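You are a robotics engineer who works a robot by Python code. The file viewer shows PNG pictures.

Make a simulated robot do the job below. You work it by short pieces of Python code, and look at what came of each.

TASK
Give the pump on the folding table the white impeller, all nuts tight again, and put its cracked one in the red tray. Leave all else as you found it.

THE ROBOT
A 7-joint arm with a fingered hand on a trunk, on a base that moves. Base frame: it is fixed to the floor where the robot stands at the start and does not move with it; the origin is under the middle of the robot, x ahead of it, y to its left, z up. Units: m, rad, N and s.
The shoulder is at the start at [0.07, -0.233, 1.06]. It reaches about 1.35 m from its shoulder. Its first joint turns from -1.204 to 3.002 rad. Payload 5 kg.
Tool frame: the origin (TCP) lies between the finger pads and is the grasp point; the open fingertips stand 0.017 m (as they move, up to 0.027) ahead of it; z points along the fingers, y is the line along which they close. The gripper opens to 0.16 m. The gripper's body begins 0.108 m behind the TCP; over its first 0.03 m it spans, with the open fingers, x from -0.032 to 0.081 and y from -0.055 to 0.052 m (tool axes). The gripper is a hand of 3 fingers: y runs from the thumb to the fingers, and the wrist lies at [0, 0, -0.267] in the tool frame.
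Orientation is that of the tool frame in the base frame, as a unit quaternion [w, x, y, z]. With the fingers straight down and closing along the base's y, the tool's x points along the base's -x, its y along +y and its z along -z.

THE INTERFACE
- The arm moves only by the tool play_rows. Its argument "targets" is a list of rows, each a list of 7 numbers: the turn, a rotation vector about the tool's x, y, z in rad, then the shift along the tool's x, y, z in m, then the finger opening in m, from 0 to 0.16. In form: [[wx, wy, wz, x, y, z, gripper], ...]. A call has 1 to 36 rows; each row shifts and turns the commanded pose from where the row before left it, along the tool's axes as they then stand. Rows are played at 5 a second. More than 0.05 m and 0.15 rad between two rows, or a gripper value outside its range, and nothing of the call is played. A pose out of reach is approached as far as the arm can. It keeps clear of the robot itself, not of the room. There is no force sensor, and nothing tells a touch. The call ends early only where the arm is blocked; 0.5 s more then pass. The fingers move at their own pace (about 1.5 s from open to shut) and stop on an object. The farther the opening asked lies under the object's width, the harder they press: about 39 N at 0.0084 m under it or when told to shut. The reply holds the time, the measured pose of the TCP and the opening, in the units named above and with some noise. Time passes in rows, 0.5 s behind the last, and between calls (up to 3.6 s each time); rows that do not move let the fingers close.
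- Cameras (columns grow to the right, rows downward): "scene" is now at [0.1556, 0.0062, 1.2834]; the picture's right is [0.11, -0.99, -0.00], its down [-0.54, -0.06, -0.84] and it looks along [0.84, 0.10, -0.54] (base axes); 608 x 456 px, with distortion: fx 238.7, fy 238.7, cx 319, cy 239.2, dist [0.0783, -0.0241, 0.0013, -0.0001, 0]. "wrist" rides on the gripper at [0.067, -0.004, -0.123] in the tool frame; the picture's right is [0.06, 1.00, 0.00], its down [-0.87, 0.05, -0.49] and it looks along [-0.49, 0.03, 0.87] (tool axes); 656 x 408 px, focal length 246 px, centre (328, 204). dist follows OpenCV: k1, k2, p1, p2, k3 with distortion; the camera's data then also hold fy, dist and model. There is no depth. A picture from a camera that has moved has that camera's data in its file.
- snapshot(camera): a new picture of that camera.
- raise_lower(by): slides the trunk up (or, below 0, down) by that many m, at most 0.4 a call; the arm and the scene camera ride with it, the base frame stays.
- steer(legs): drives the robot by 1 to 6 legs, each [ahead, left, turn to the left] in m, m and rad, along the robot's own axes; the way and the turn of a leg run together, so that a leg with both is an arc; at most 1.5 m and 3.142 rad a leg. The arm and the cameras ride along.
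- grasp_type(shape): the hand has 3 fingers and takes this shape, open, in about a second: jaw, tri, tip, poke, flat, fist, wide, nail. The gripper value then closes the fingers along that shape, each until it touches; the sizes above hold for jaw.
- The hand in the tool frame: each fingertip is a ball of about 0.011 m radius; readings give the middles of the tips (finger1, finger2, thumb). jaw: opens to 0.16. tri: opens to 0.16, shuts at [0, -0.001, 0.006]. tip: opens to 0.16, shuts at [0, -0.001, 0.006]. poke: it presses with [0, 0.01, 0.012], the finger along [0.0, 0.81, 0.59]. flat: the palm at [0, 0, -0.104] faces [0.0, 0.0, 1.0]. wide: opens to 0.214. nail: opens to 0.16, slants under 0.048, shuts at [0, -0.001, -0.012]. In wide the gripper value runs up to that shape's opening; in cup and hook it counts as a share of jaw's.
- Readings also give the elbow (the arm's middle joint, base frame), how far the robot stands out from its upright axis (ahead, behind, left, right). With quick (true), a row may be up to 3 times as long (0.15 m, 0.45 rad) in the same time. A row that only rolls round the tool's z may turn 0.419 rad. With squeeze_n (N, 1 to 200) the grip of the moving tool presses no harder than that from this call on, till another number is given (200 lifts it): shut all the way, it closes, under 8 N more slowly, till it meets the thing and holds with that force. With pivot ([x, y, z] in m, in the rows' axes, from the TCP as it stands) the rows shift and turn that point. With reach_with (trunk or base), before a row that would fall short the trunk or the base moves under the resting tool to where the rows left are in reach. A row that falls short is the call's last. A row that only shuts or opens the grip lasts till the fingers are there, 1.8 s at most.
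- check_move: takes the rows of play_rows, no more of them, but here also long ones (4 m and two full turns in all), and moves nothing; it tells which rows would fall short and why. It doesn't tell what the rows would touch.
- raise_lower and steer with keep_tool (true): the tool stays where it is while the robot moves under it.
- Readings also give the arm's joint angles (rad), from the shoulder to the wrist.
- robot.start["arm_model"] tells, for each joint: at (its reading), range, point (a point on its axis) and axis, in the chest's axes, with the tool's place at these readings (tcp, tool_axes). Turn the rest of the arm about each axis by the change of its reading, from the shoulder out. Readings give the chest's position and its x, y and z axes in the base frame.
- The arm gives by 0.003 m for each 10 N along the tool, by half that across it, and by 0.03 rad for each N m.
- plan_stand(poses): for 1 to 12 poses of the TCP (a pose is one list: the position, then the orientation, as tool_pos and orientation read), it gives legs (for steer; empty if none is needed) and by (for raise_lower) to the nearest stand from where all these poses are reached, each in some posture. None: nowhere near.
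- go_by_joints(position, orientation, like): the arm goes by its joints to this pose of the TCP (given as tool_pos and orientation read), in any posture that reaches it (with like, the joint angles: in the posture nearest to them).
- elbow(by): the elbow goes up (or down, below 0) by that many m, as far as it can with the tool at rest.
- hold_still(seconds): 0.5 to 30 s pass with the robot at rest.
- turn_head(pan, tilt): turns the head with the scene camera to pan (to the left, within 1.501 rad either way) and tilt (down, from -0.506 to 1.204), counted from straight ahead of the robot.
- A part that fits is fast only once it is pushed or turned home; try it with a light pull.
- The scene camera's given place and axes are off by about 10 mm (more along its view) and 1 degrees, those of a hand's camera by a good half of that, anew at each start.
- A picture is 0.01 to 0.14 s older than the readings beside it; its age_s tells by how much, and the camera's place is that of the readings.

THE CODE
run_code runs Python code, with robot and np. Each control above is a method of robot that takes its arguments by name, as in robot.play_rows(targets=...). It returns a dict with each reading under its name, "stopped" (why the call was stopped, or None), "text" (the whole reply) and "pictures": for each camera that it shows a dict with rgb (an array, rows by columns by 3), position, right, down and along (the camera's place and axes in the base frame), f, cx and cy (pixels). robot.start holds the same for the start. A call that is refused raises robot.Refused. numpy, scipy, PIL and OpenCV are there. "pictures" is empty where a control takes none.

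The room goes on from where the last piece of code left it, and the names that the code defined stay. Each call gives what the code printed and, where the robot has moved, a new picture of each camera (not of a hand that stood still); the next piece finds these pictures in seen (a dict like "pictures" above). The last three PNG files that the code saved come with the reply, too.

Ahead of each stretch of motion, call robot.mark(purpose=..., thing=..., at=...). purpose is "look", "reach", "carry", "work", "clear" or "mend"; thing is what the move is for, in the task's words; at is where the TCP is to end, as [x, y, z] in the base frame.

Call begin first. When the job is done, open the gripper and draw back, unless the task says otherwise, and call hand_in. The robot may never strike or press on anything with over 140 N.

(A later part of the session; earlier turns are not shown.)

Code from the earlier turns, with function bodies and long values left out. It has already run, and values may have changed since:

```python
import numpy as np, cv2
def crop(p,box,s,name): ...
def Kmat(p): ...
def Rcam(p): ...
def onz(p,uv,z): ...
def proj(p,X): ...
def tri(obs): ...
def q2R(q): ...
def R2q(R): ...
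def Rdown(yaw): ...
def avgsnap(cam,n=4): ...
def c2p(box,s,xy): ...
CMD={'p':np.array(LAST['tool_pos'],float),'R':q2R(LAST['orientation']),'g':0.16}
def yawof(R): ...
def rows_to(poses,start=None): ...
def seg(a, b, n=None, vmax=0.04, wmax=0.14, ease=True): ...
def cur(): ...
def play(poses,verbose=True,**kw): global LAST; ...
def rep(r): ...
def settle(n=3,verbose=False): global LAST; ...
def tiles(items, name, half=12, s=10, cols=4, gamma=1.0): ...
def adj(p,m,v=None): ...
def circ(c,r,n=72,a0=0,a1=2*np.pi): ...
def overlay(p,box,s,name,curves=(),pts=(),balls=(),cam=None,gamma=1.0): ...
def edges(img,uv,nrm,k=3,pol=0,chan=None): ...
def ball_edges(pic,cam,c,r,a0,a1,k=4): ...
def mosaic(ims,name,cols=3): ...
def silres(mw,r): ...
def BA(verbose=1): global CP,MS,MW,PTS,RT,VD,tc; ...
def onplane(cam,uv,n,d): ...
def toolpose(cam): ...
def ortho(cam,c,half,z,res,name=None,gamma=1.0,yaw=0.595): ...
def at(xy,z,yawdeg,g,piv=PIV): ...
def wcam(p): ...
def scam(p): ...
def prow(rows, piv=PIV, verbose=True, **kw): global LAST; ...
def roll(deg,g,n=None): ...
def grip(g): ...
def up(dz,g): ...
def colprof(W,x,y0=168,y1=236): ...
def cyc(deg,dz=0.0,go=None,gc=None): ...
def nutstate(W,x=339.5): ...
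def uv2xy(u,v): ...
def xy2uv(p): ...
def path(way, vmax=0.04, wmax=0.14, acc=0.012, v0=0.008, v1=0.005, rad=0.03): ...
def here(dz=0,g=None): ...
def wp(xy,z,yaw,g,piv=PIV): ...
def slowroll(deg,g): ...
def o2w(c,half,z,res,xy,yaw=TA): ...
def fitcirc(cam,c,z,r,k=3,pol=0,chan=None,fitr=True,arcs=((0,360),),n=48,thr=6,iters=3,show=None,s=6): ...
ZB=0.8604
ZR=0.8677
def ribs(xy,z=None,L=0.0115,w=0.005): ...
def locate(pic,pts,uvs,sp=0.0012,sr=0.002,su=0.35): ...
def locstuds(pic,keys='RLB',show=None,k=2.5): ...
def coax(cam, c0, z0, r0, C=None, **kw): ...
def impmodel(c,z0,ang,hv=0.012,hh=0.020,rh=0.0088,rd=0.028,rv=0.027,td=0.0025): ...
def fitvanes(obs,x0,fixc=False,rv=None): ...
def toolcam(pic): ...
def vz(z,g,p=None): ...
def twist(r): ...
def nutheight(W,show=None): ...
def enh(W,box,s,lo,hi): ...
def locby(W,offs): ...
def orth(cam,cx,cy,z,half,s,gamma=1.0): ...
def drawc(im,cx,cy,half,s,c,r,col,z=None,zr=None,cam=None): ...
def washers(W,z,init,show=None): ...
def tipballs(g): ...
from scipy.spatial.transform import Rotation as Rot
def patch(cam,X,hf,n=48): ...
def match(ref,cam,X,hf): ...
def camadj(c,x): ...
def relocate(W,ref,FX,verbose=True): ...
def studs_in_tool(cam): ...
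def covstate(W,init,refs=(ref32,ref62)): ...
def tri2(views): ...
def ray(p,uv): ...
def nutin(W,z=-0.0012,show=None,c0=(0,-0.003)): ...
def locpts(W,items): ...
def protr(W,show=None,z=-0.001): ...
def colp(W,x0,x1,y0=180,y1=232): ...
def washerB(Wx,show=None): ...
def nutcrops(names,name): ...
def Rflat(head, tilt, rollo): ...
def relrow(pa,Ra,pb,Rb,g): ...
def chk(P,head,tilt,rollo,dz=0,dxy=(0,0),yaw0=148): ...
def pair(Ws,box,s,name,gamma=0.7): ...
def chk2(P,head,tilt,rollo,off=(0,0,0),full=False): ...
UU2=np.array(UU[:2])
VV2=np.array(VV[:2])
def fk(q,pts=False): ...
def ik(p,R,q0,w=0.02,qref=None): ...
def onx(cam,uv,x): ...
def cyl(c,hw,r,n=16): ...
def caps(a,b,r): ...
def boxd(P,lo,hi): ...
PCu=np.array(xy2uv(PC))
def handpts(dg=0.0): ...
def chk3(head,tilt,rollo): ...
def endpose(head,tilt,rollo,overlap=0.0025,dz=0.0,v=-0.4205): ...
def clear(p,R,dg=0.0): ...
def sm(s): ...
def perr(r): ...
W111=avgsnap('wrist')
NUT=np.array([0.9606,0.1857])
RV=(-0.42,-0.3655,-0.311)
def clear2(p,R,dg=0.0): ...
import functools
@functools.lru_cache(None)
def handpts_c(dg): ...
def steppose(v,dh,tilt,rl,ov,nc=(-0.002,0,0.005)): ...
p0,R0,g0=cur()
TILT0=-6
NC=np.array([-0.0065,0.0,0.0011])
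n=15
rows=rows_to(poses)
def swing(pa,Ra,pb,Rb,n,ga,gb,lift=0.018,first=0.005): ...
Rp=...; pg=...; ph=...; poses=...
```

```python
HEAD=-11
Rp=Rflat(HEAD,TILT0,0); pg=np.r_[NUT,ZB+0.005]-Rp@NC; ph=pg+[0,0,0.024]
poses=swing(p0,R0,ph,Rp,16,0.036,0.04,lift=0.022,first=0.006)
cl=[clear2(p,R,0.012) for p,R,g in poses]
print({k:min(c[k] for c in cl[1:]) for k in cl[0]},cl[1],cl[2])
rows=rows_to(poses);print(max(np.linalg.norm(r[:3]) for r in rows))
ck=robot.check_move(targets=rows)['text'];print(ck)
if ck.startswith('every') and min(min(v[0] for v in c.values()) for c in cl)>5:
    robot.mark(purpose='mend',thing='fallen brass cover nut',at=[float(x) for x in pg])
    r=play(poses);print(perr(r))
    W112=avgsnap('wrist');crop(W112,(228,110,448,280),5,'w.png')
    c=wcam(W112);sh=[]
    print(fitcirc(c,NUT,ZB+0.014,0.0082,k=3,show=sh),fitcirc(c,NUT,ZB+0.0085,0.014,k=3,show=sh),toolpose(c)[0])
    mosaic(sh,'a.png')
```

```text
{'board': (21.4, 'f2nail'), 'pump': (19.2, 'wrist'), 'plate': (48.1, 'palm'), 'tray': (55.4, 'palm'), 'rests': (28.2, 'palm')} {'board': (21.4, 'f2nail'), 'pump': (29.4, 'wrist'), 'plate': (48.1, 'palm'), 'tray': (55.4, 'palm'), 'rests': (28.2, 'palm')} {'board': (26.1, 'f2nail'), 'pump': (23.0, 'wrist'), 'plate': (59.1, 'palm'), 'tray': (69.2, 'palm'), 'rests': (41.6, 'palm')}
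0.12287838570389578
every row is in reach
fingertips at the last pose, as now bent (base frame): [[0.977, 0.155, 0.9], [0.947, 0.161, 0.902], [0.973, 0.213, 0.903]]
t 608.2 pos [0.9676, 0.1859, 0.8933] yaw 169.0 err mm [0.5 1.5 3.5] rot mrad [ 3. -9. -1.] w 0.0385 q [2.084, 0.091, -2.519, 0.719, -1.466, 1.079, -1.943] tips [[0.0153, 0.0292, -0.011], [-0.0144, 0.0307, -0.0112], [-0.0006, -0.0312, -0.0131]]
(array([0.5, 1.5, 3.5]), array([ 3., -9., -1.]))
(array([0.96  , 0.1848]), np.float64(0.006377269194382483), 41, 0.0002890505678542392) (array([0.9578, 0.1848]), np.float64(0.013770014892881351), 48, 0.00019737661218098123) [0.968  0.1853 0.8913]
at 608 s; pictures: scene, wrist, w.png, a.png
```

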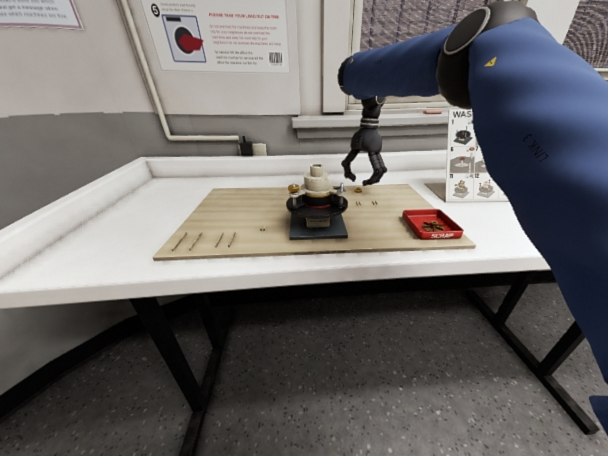

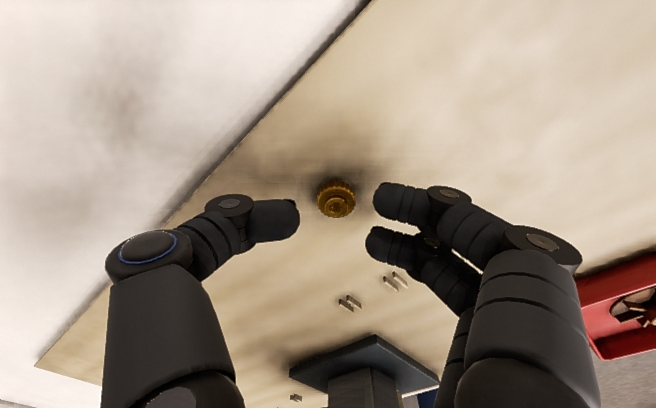

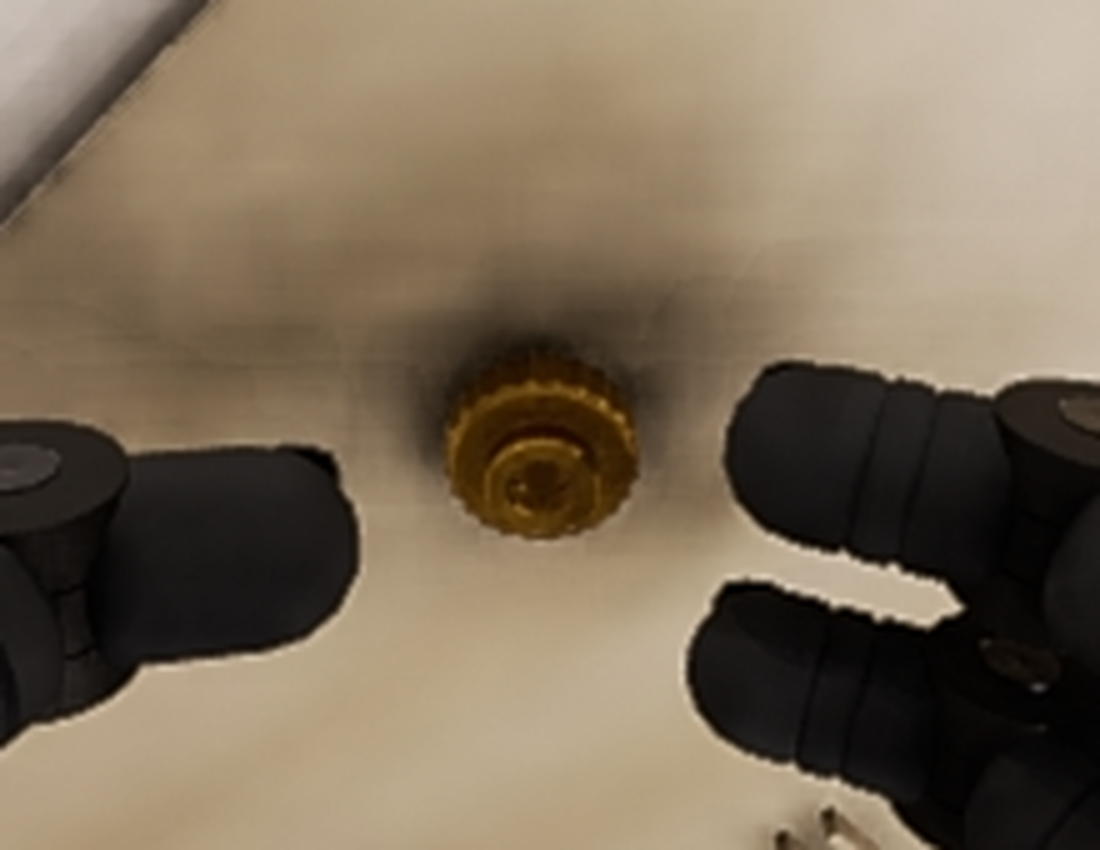

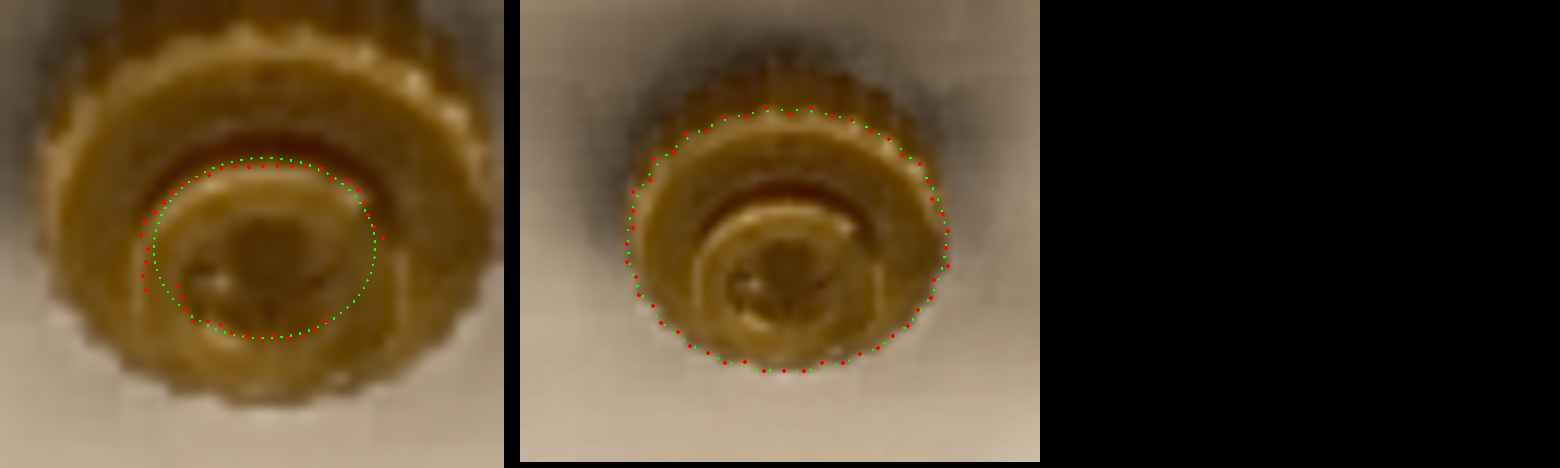

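```python
c1,c2=wcam(W111),wcam(W112)
for dz in (-0.002,-0.001,0,0.001,0.002,0.003):
    a=fitcirc(c1,NUT,ZB+0.0085+dz,0.014,k=2.5);b=fitcirc(c2,(0.958,0.1848),ZB+0.0085+dz,0.014,k=2.5)
    print(dz,a[0],round(a[1],5),b[0],round(b[1],5))
for k in ('W103','W104','W105','W106','W107','W108'):
    if k in globals():
        c=wcam(globals()[k]);tp,Rt=toolpose(c);print(k,np.round(tp,4),np.round(xy2uv(tp),4),np.round(Rt[:,2],3),round(np.degrees(yawof(Rt))))
for k in ('W107','W109','W110'):
    t=toolcam(globals()[k]);sh=[]
    for z in (0.002,0.0):
        print(k,z,fitcirc(t,(0.001,0),z,0.014,k=3,arcs=((-50,50),(140,230)),show=sh))
mosaic(sh,'a.png')
print(robot.hold_still.__doc__)
```

```text
-0.002 [0.9624 0.1867] 0.01411 [0.9564 0.185 ] 0.01396
-0.001 [0.9614 0.1863] 0.01396 [0.9571 0.1849] 0.01387
0 [0.9605 0.1858] 0.01385 [0.9578 0.1849] 0.01378
0.001 [0.9596 0.1853] 0.01373 [0.9585 0.1848] 0.01368
0.002 [0.9586 0.1848] 0.0136 [0.9592 0.1847] 0.01359
0.003 [0.9588 0.1851] 0.01246 [0.9599 0.1846] 0.01349
W103 [0.7694 0.1142 0.8599] [ 0.7012 -0.3367] [ 0.    -0.003 -1.   ] 148
W104 [0.7703 0.1116 0.8669] [ 0.7005 -0.3394] [ 0.002 -0.002 -1.   ] 148
W105 [0.7703 0.1116 0.8669] [ 0.7005 -0.3394] [ 0.002 -0.002 -1.   ] 148
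W106 [0.7701 0.1125 0.8713] [ 0.7008 -0.3385] [ 0.002 -0.003 -1.   ] 148
W107 [0.8527 0.1219 0.8937] [ 0.7744 -0.377 ] [ 0.004 -0.002 -1.   ] -131
W108 [0.8501 0.1253 0.8935] [ 0.7742 -0.3728] [ 0.004 -0.001 -1.   ] -131
W107 0.002 (array([ 0.0001, -0.0003]), np.float64(0.012654208196010704), 25, 0.00014533301254936182)
W107 0.0 (array([ 0.0017, -0.0006]), np.float64(0.015314292214919284), 23, 0.0002041977925649665)
W109 0.002 (array([ 0.0001, -0.0004]), np.float64(0.012852751532146846), 23, 0.00015395917968562788)
W109 0.0 (array([ 0.0013, -0.0003]), np.float64(0.01518102840282472), 25, 0.00020890404612329376)
W110 0.002 (array([ 0.0002, -0.0009]), np.float64(0.013024561438445138), 23, 0.0002010436725818597)
W110 0.0 (array([ 0.002 , -0.0002]), np.float64(0.01460872546109104), 24, 0.0002388206832603162)
None
at 608 s; pictures: a.png
```

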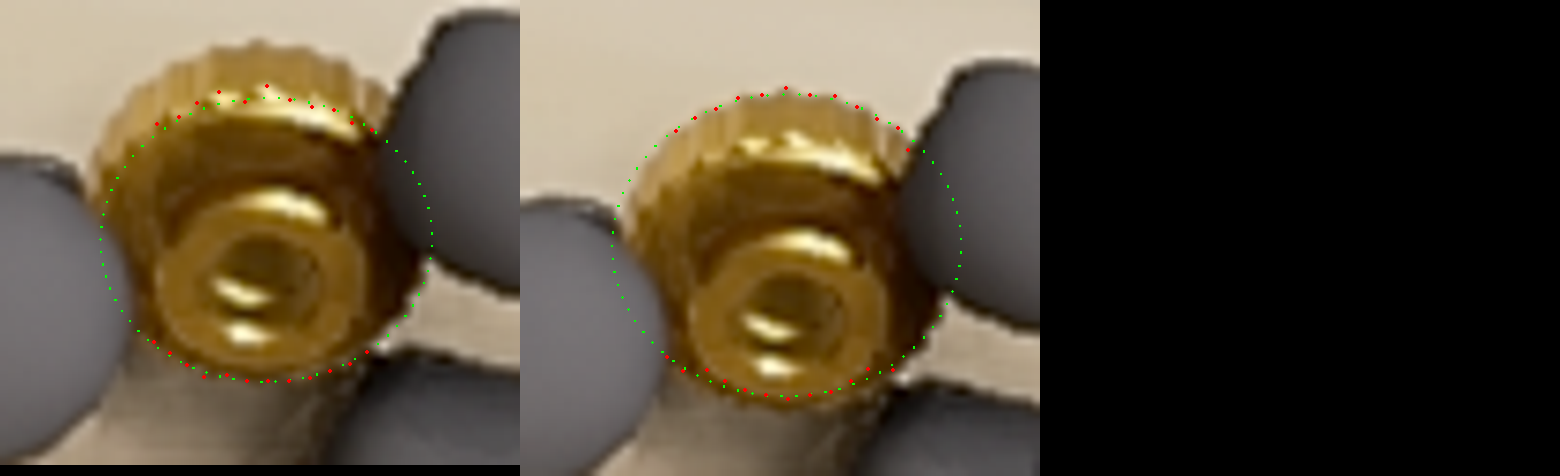

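```python
NUT=np.array([0.959,0.1848]);ZT=ZB+0.0101
tp,Rt=toolpose(wcam(W112));err=tp-CMD['p'];print(err,Rot.from_matrix(Rt@CMD['R'].T).as_rotvec())
# disc-top centre wanted at tool (-0.0065,0,-0.003)
pg=np.r_[NUT,ZT]-Rp@np.array([-0.0065,0,-0.003])
print(pg)
pa=CMD['p'].copy();pb=pg-err*[1,1,0.5]+[0,0,0.0015]
r=play([(pa+(pb-pa)*s,Rp,0.04-0.004*s) for s in (0.2,0.5,0.8,0.95,1.0)],squeeze_n=5);print(perr(r))
W113=avgsnap('wrist');crop(W113,(268,150,408,260),8,'w.png')
c=wcam(W113);sh=[]
f=fitcirc(c,NUT,ZT,0.0137,k=2.5,show=sh);tp,Rt=toolpose(c);print(f,tp,Rt.T@(np.r_[f[0],ZT]-tp),Rt[:,2])
mosaic(sh,'a.png')
```

```text
[0.0009 0.0009 0.0015] [ 0.0062 -0.0058 -0.0006]
[0.965  0.1836 0.8668]
t 610.2 pos [0.9632, 0.1824, 0.868] yaw 168.6 err mm [-0.9 -0.4  0.4] rot mrad [-3. -6. -6.] w 0.0368 q [2.11, 0.127, -2.52, 0.846, -1.325, 1.052, -1.78] tips [[0.0146, 0.0297, -0.0121], [-0.0149, 0.0289, -0.0118], [-0.0006, -0.0312, -0.0131]]
(array([-0.9, -0.4,  0.4]), array([-3., -6., -6.]))
(array([0.9588, 0.1849]), np.float64(0.013585726639401267), 48, 0.00019789876168533563) [0.9631 0.1831 0.8678] [-0.0048 -0.0009 -0.0023] [-0.0992  0.0172 -0.9949]
at 610 s; pictures: scene, wrist, w.png, a.png
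```

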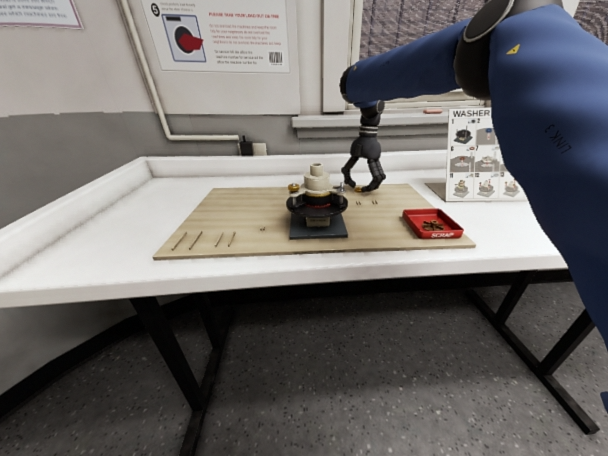

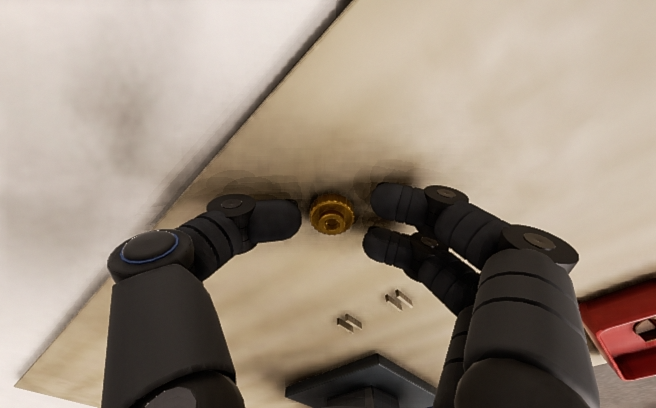

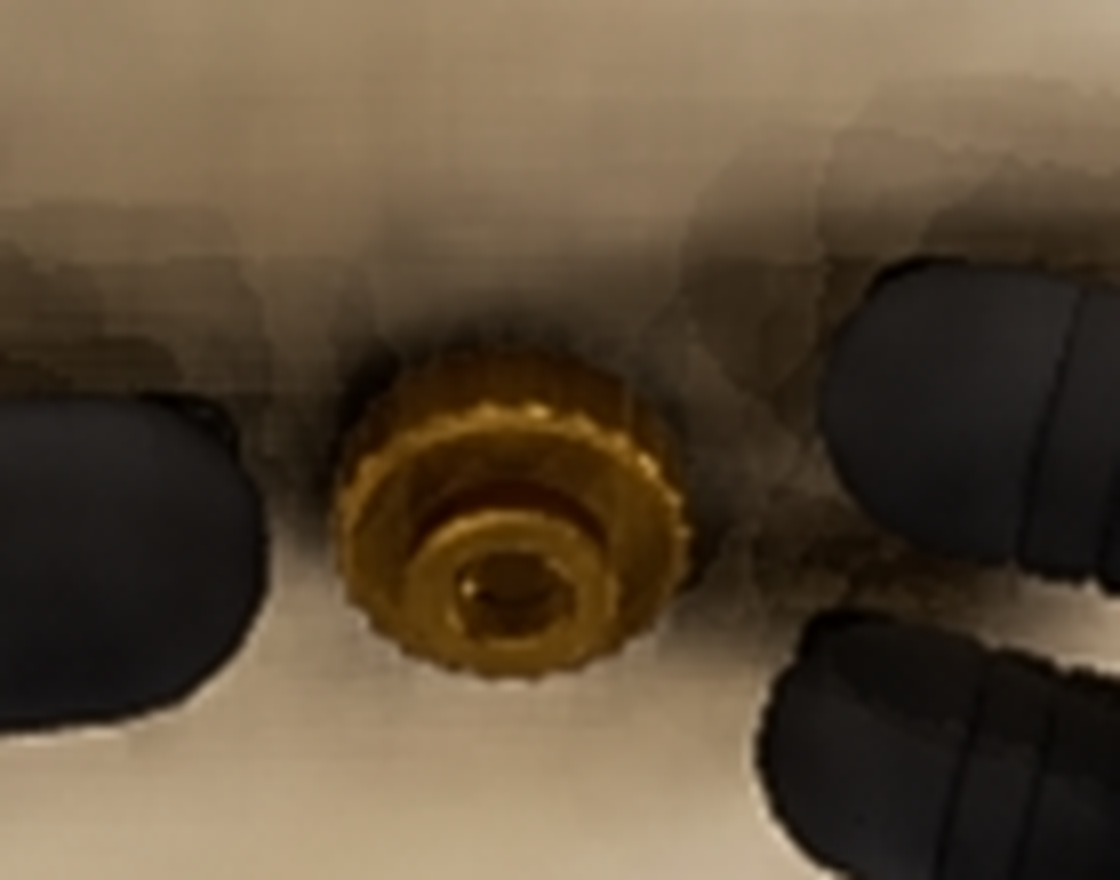

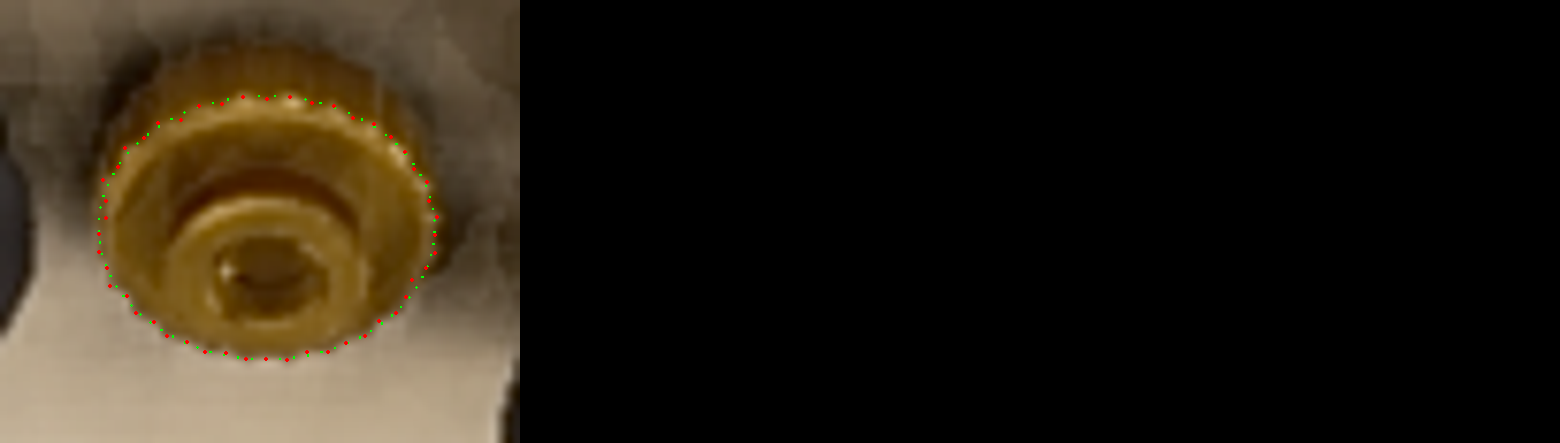

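```python
pa=CMD['p'].copy();pb=pa+np.r_[Rp[:2,0]*0.0014-Rp[:2,1]*0.0008,-0.0014]
r=play([(pb,Rp,0.034),(pb,Rp,0.030),(pb,Rp,0.0),(pb,Rp,0.0),(pb,Rp,0.0)],squeeze_n=5);print(perr(r))
W114=avgsnap('wrist');crop(W114,(268,150,408,260),8,'w.png')
c=wcam(W114);sh=[]
f=fitcirc(c,NUT,ZT,0.0137,k=2.5,show=sh);tp,Rt=toolpose(c);print(f,tp,Rt.T@(np.r_[f[0],ZT]-tp),Rt[:,2])
mosaic(sh,'a.png')
```

```text
t 612.7 pos [0.9645, 0.1834, 0.8662] yaw 168.6 err mm [-1.1  0.1  0. ] rot mrad [-3. -6. -6.] w 0.0134 q [2.107, 0.122, -2.525, 0.838, -1.323, 1.058, -1.782] tips [[0.0151, 0.0096, -0.0129], [-0.0141, 0.0191, -0.0115], [-0.0002, -0.0219, -0.0135]]
(array([-1.1,  0.1,  0. ]), array([-3., -6., -6.]))
(array([0.9584, 0.1842]), np.float64(0.013826771765676286), 25, 0.00017375335429265296) [0.964  0.1836 0.8674] [-0.0059  0.0005 -0.0025] [-0.0997  0.0187 -0.9948]
at 613 s; pictures: scene, wrist, w.png, a.png
```

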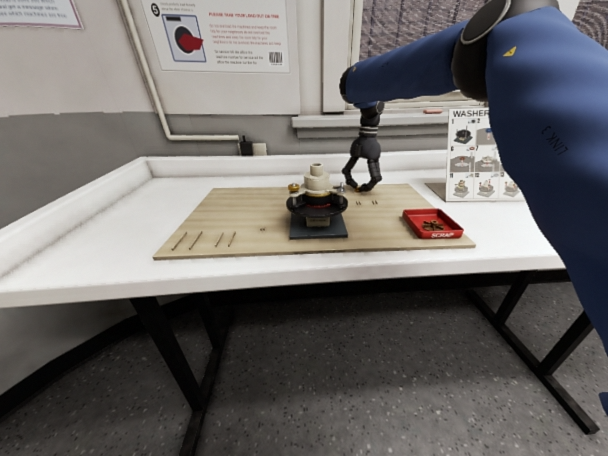

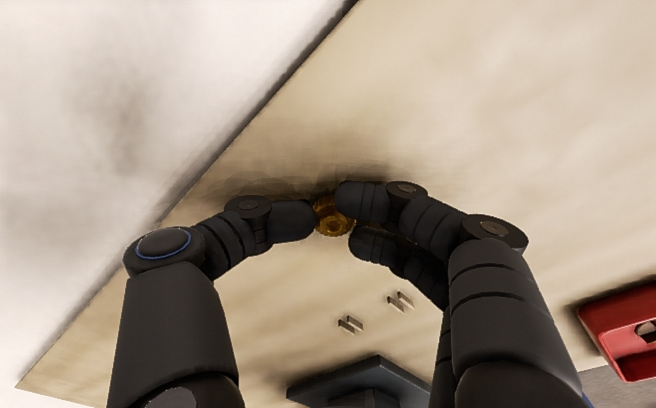

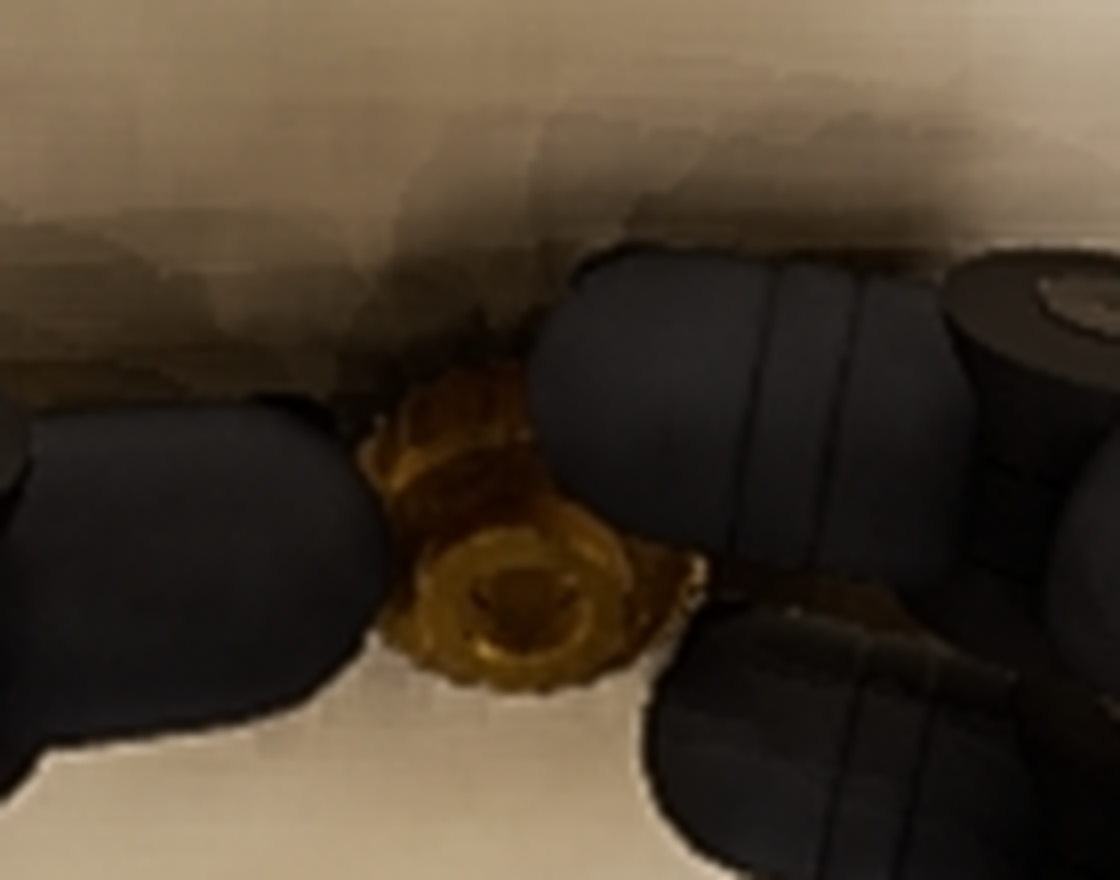

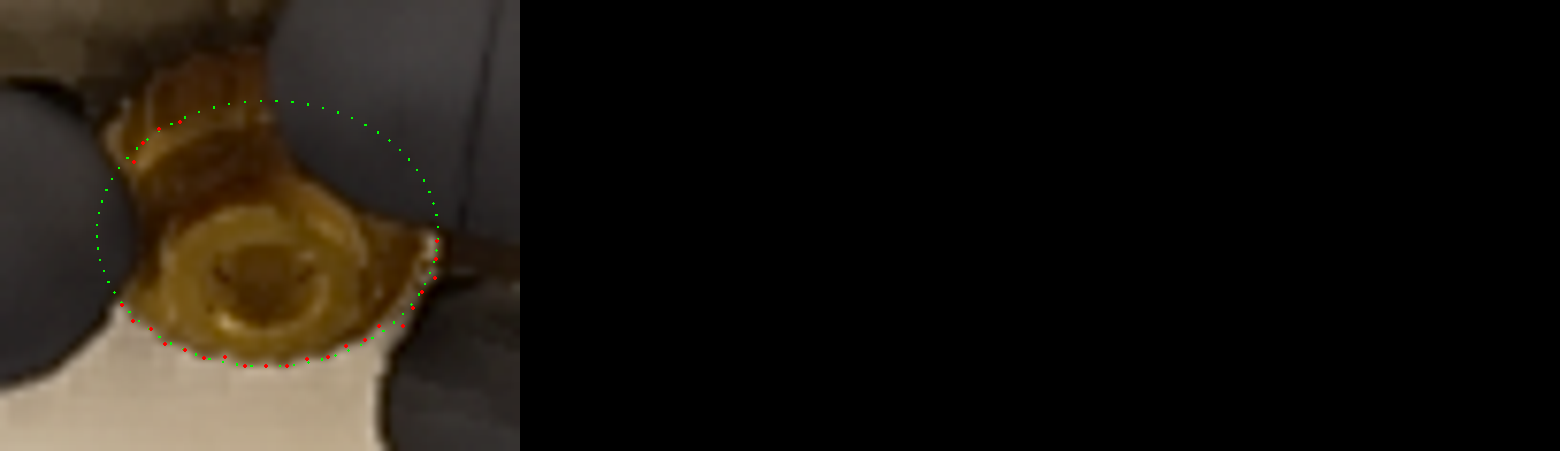

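```python
pa=CMD['p'].copy()
r=play([(pa+[0,0,z],Rp,0.0) for z in (0.003,0.007,0.011)],squeeze_n=5);print(perr(r))
W115=avgsnap('wrist');pair([W114,W115],(288,170,388,250),7,'w.png')
```

```text
t 613.7 pos [0.9646, 0.1834, 0.8784] yaw 168.7 err mm [-1.   0.1  1.2] rot mrad [-1. -6. -5.] w 0.0103 q [2.115, 0.112, -2.55, 0.824, -1.328, 1.086, -1.798] tips [[0.0149, 0.0065, -0.012], [-0.0155, 0.0195, -0.0102], [-0.0001, -0.0205, -0.0132]]
(array([-1. ,  0.1,  1.2]), array([-1., -6., -5.]))
at 614 s; pictures: scene, wrist, w.png
```

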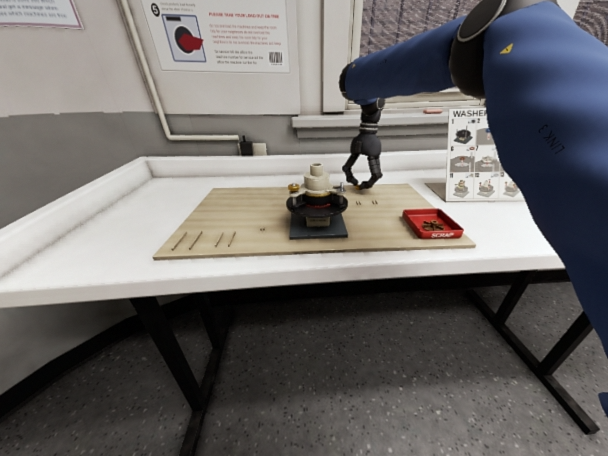

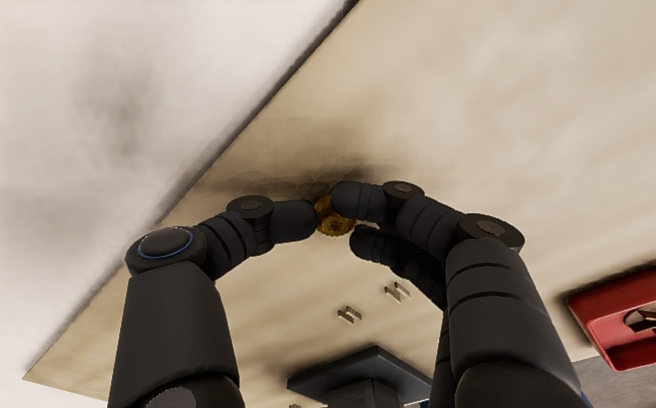

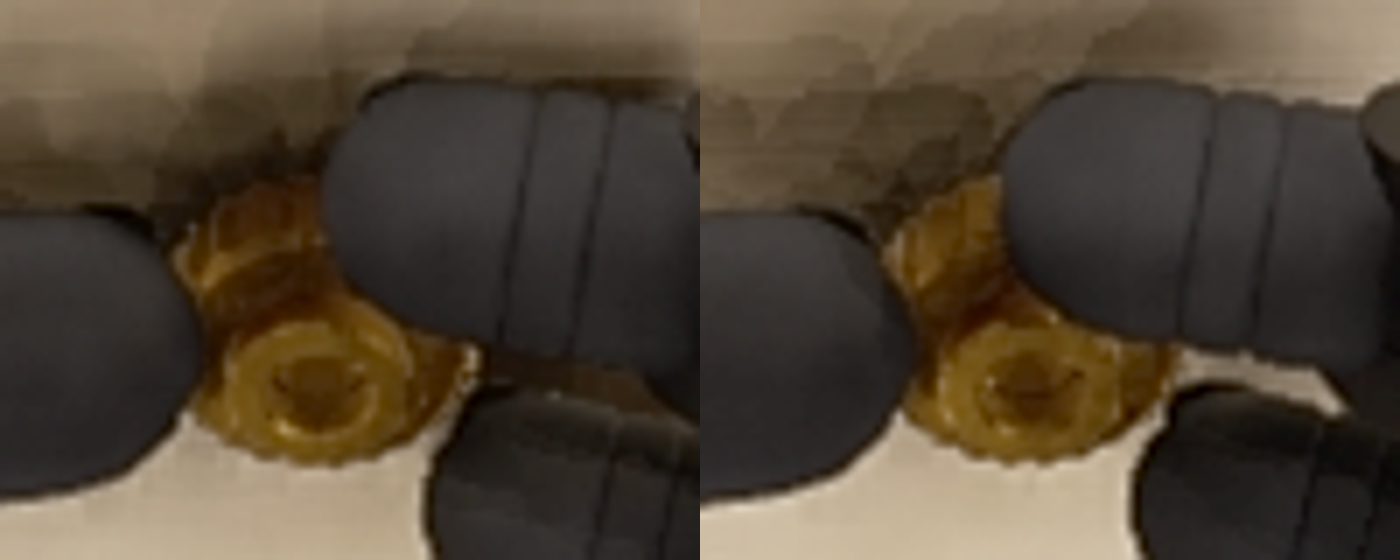

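```python
pa=CMD['p'].copy();pb=np.r_[uv2xy(0.886,-0.388)[:2],0.890]
n=20;poses=[]
for i in range(1,n+1):
    s=i/n;e=0.6*sm(s)+0.4*s
    tl=TILT0+(76-TILT0)*e; hd=HEAD+(34-HEAD)*sm(min(1,s/0.85)); rl=-8*sm(s)
    p=pa+(pb-pa)*sm(s); p[2]=pa[2]+(pb[2]-pa[2])*s+0.004*np.sin(np.pi*s)
    poses.append((p,Rflat(hd,tl,rl),0.0))
cl=[clear2(p,R,0.003) for p,R,g in poses]
print({k:min(c[k] for c in cl) for k in cl[0]})
rows=rows_to(poses);print(max(np.linalg.norm(r[:3]) for r in rows))
ck=robot.check_move(targets=rows)['text'];print(ck)
if ck.startswith('every') and min(min(v[0] for v in c.values()) for c in cl)>5:
    robot.mark(purpose='mend',thing='fallen brass cover nut',at=[float(pb[0]),float(pb[1]),0.882])
    r=play(poses,squeeze_n=5);print(perr(r),r['elbow'])
    W116=avgsnap('wrist');pair([W115,W116],(288,170,388,250),7,'w.png')
```

```text
{'board': (9.7, 'f2nail'), 'pump': (32.4, 'wrist'), 'plate': (42.2, 'palm'), 'tray': (42.5, 'palm'), 'rests': (12.4, 'palm')}
0.12076117509944954
every row is in reach
fingertips at the last pose, as now bent (base frame): [[0.946, 0.167, 0.909], [0.952, 0.151, 0.881], [0.928, 0.186, 0.89]]
t 618.1 pos [0.9497, 0.1761, 0.8899] yaw -115.3 err mm [-1.5  0.8 -0.1] rot mrad [-1. -5. -8.] w 0.0096 q [2.086, 0.719, -2.168, 1.979, -0.55, -0.962, -2.365] tips [[0.0151, 0.0074, -0.0126], [-0.0144, 0.0202, -0.0124], [0.0002, -0.0211, -0.0115]]
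(array([-1.5,  0.8, -0.1]), array([-1., -5., -8.])) [0.7388, -0.4312, 1.1678]
at 618 s; pictures: scene, wrist, w.png
```

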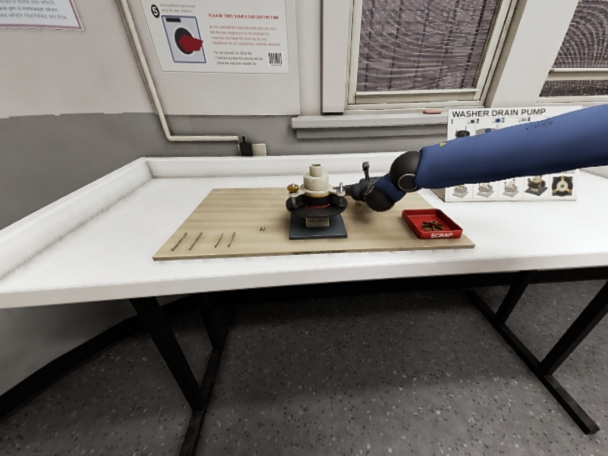

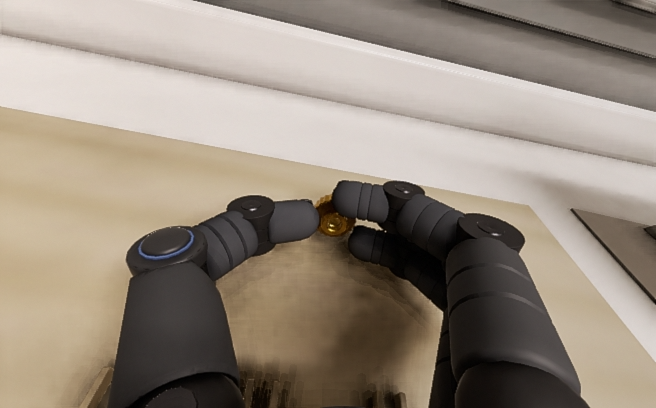

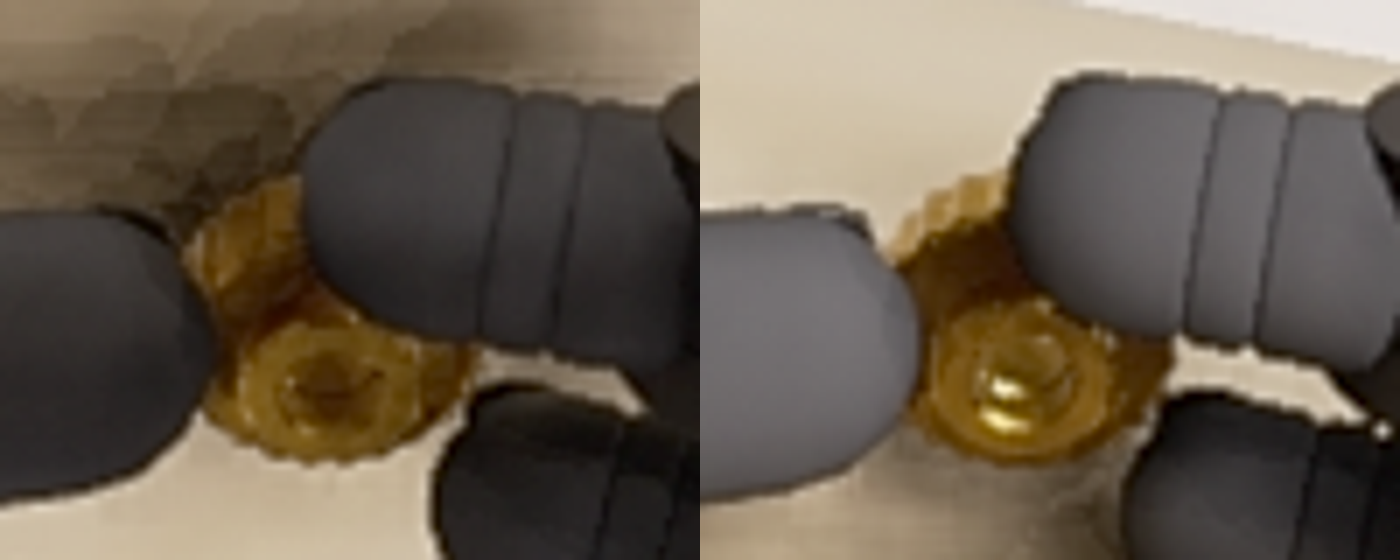

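```python
p0,R0,g0=cur()
print(clear2(np.r_[p0[:2],0.8812],R0,0.003))
r=play([(np.array([p0[0],p0[1],z]),R0,0.0) for z in (0.8875,0.8845,0.8825,0.8815,0.8812)],squeeze_n=5)
print(perr(r))
W117=avgsnap('wrist');pair([W116,W117],(288,170,388,260),7,'w.png');print(toolpose(wcam(W116))[0]-p0,toolpose(wcam(W117))[0]-CMD['p'])
```

```text
{'board': (0.9, 'f2nail'), 'pump': (35.6, 'wrist'), 'plate': (40.2, 'palm'), 'tray': (39.2, 'palm'), 'rests': (4.5, 'palm')}
t 619.2 pos [0.949, 0.1749, 0.8822] yaw -115.0 err mm [-2.2 -0.4  1. ] rot mrad [ 1. -7. -6.] w 0.0095 q [2.079, 0.721, -2.176, 1.983, -0.525, -0.972, -2.379] tips [[0.0151, 0.0074, -0.0126], [-0.0144, 0.0202, -0.0124], [0.0002, -0.0211, -0.0115]]
(array([-2.2, -0.4,  1. ]), array([ 1., -7., -6.]))
[-0.0008  0.0001 -0.0012] [-0.0013 -0.0002 -0.    ]
at 619 s; pictures: scene, wrist, w.png
```

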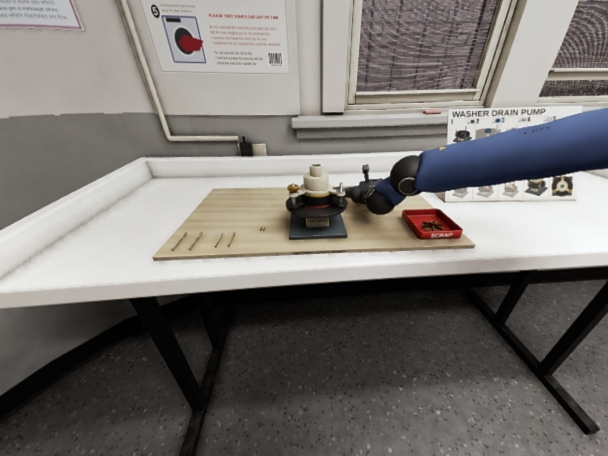

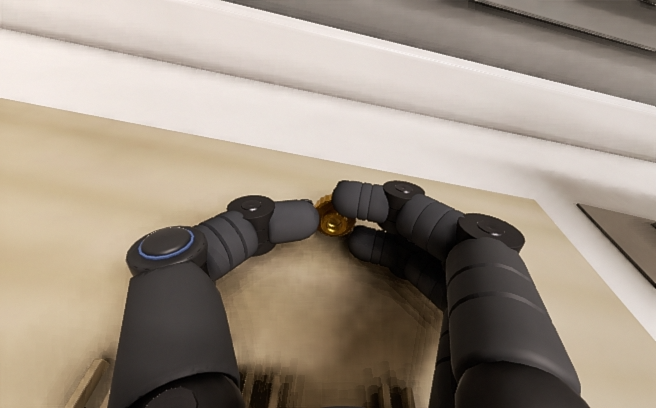

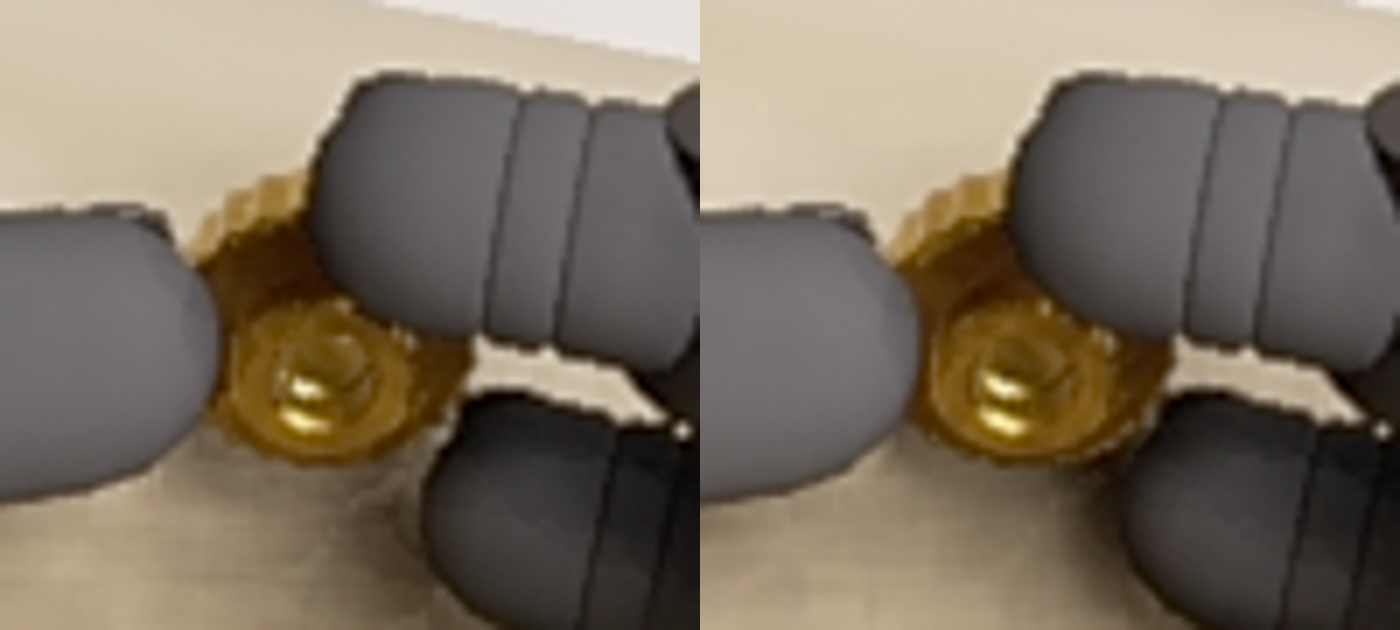

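```python
p0,R0,g0=cur();U3=np.r_[UU2,0]
r=play([(p0+[0,0,-0.0006],R0,0.0),(p0-U3*0.0013+[0,0,-0.0008],R0,0.0),(p0-U3*0.0027+[0,0,-0.0009],R0,0.0),(p0-U3*0.004+[0,0,-0.001],R0,0.0)],squeeze_n=5)
print(perr(r))
W118=avgsnap('wrist');pair([W117,W118],(288,170,388,260),7,'w.png');print(toolpose(wcam(W118))[0]-CMD['p'],toolpose(wcam(W118))[0]-toolpose(wcam(W117))[0])
```

```text
t 620.3 pos [0.9466, 0.1736, 0.8809] yaw -114.7 err mm [-1.3  0.6  0.7] rot mrad [-1. -6. -1.] w 0.0089 q [2.079, 0.723, -2.176, 1.988, -0.529, -0.976, -2.377] tips [[0.0151, 0.0074, -0.0126], [-0.0148, 0.0199, -0.0098], [-0.0003, -0.02, -0.0127]]
(array([-1.3,  0.6,  0.7]), array([-1., -6., -1.]))
[-0.0002  0.0002 -0.0001] [-0.0022 -0.0018 -0.0011]
at 620 s; pictures: scene, wrist, w.png
```

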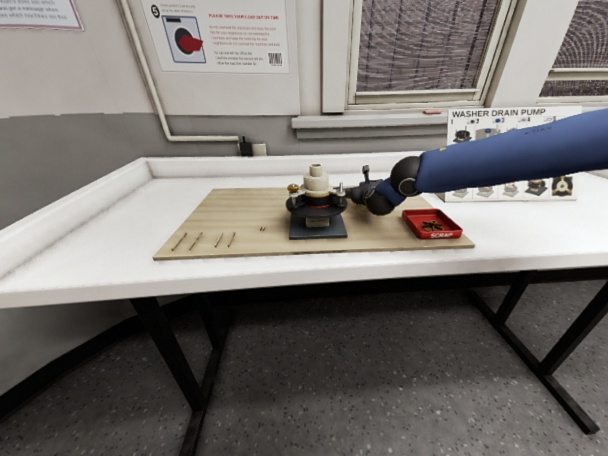

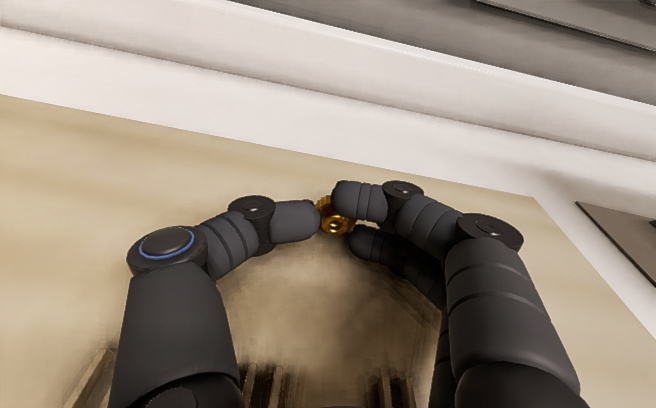

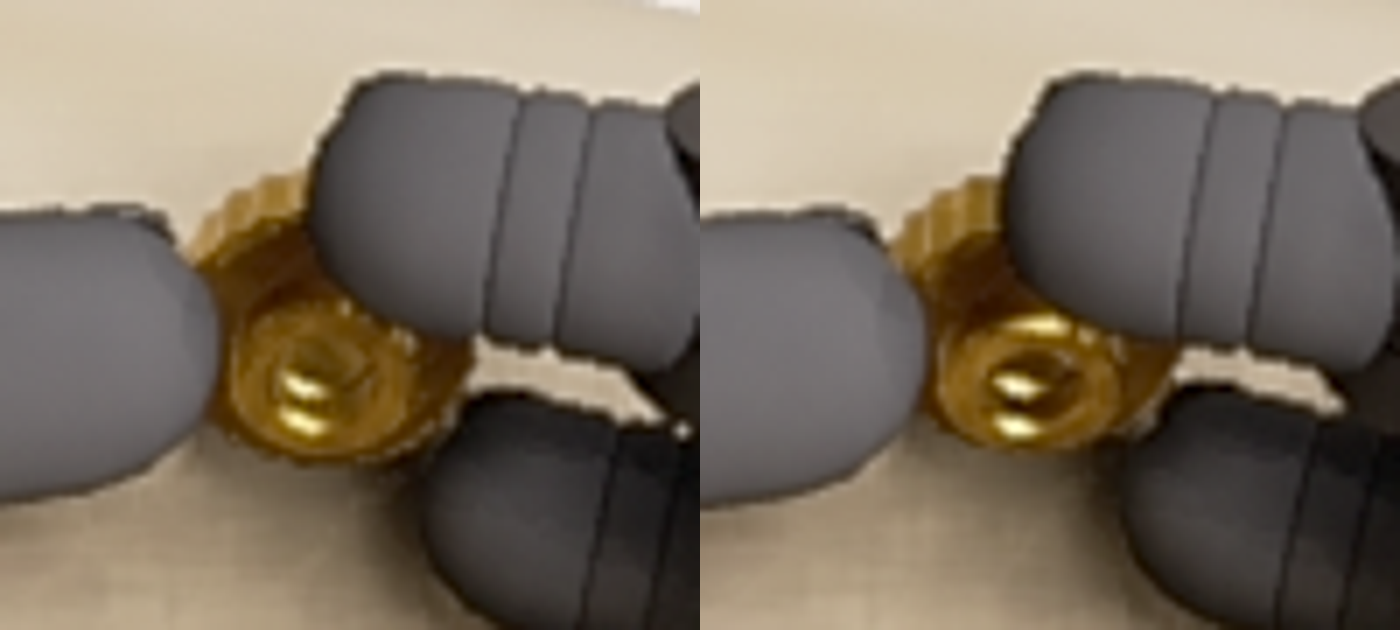

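```python
p0,R0,g0=cur()
r=play([(p0-U3*d+[0,0,-dz],R0,0.0) for d,dz in ((0.0015,0.0001),(0.0035,0.0002),(0.0055,0.0004),(0.007,0.0005))],squeeze_n=5)
print(perr(r))
W119=avgsnap('wrist');pair([W118,W119],(288,170,388,260),7,'w.png');print(toolpose(wcam(W119))[0]-CMD['p'],toolpose(wcam(W119))[0]-toolpose(wcam(W118))[0])
```

```text
t 621.6 pos [0.9406, 0.1702, 0.8808] yaw -114.5 err mm [-1.5  1.1  1.1] rot mrad [-3. -7. -2.] w 0.0085 q [2.079, 0.728, -2.175, 2.004, -0.538, -0.984, -2.374] tips [[0.0151, 0.0074, -0.0126], [-0.0148, 0.0199, -0.0098], [-0.0003, -0.02, -0.0127]]
(array([-1.5,  1.1,  1.1]), array([-3., -7., -2.]))
[-0.001   0.0008 -0.0011] [-0.0066 -0.0033 -0.0015]
at 622 s; pictures: scene, wrist, w.png
```

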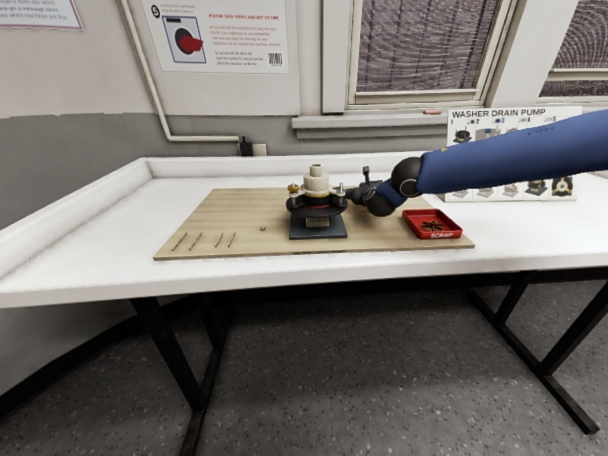

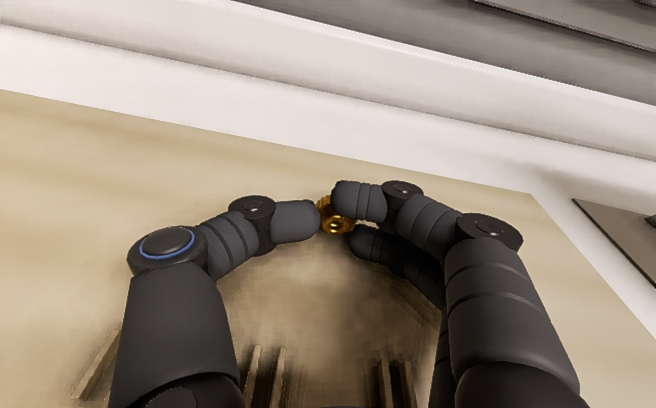

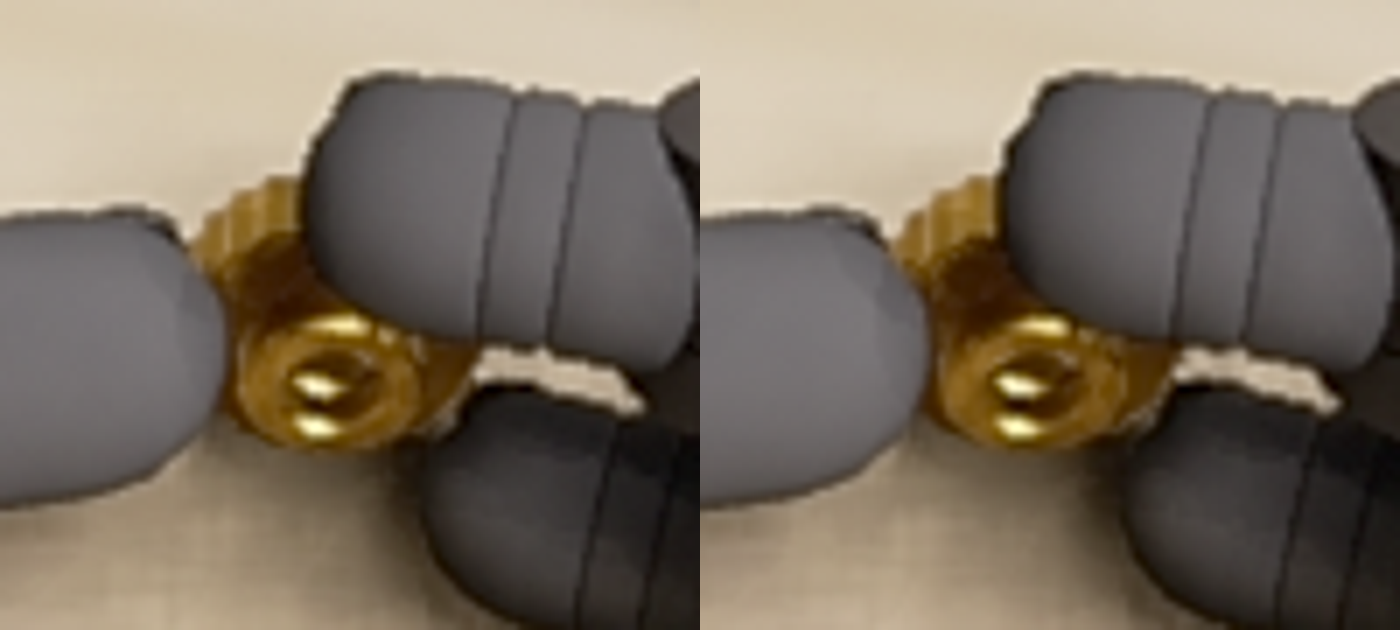

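```python
p0,R0,g0=cur()
r=play([(p0+[0,0,0.0006],R0,0.02),(p0+[0,0,0.0015],R0,0.04),(p0+[0,0,0.0015],R0,0.04)],squeeze_n=5)
print(perr(r))
W120=avgsnap('wrist');pair([W119,W120],(278,170,398,270),6,'w.png')
```

```text
t 623.7 pos [0.9413, 0.1702, 0.8801] yaw -115.1 err mm [-0.8  1.1 -1.1] rot mrad [-2. -3. -1.] w 0.0402 q [2.079, 0.728, -2.173, 2.005, -0.545, -0.986, -2.367] tips [[0.0153, 0.0296, -0.0117], [-0.0153, 0.0317, -0.0127], [0.0, -0.0326, -0.0131]]
(array([-0.8,  1.1, -1.1]), array([-2., -3., -1.]))
at 624 s; pictures: scene, wrist, w.png
```

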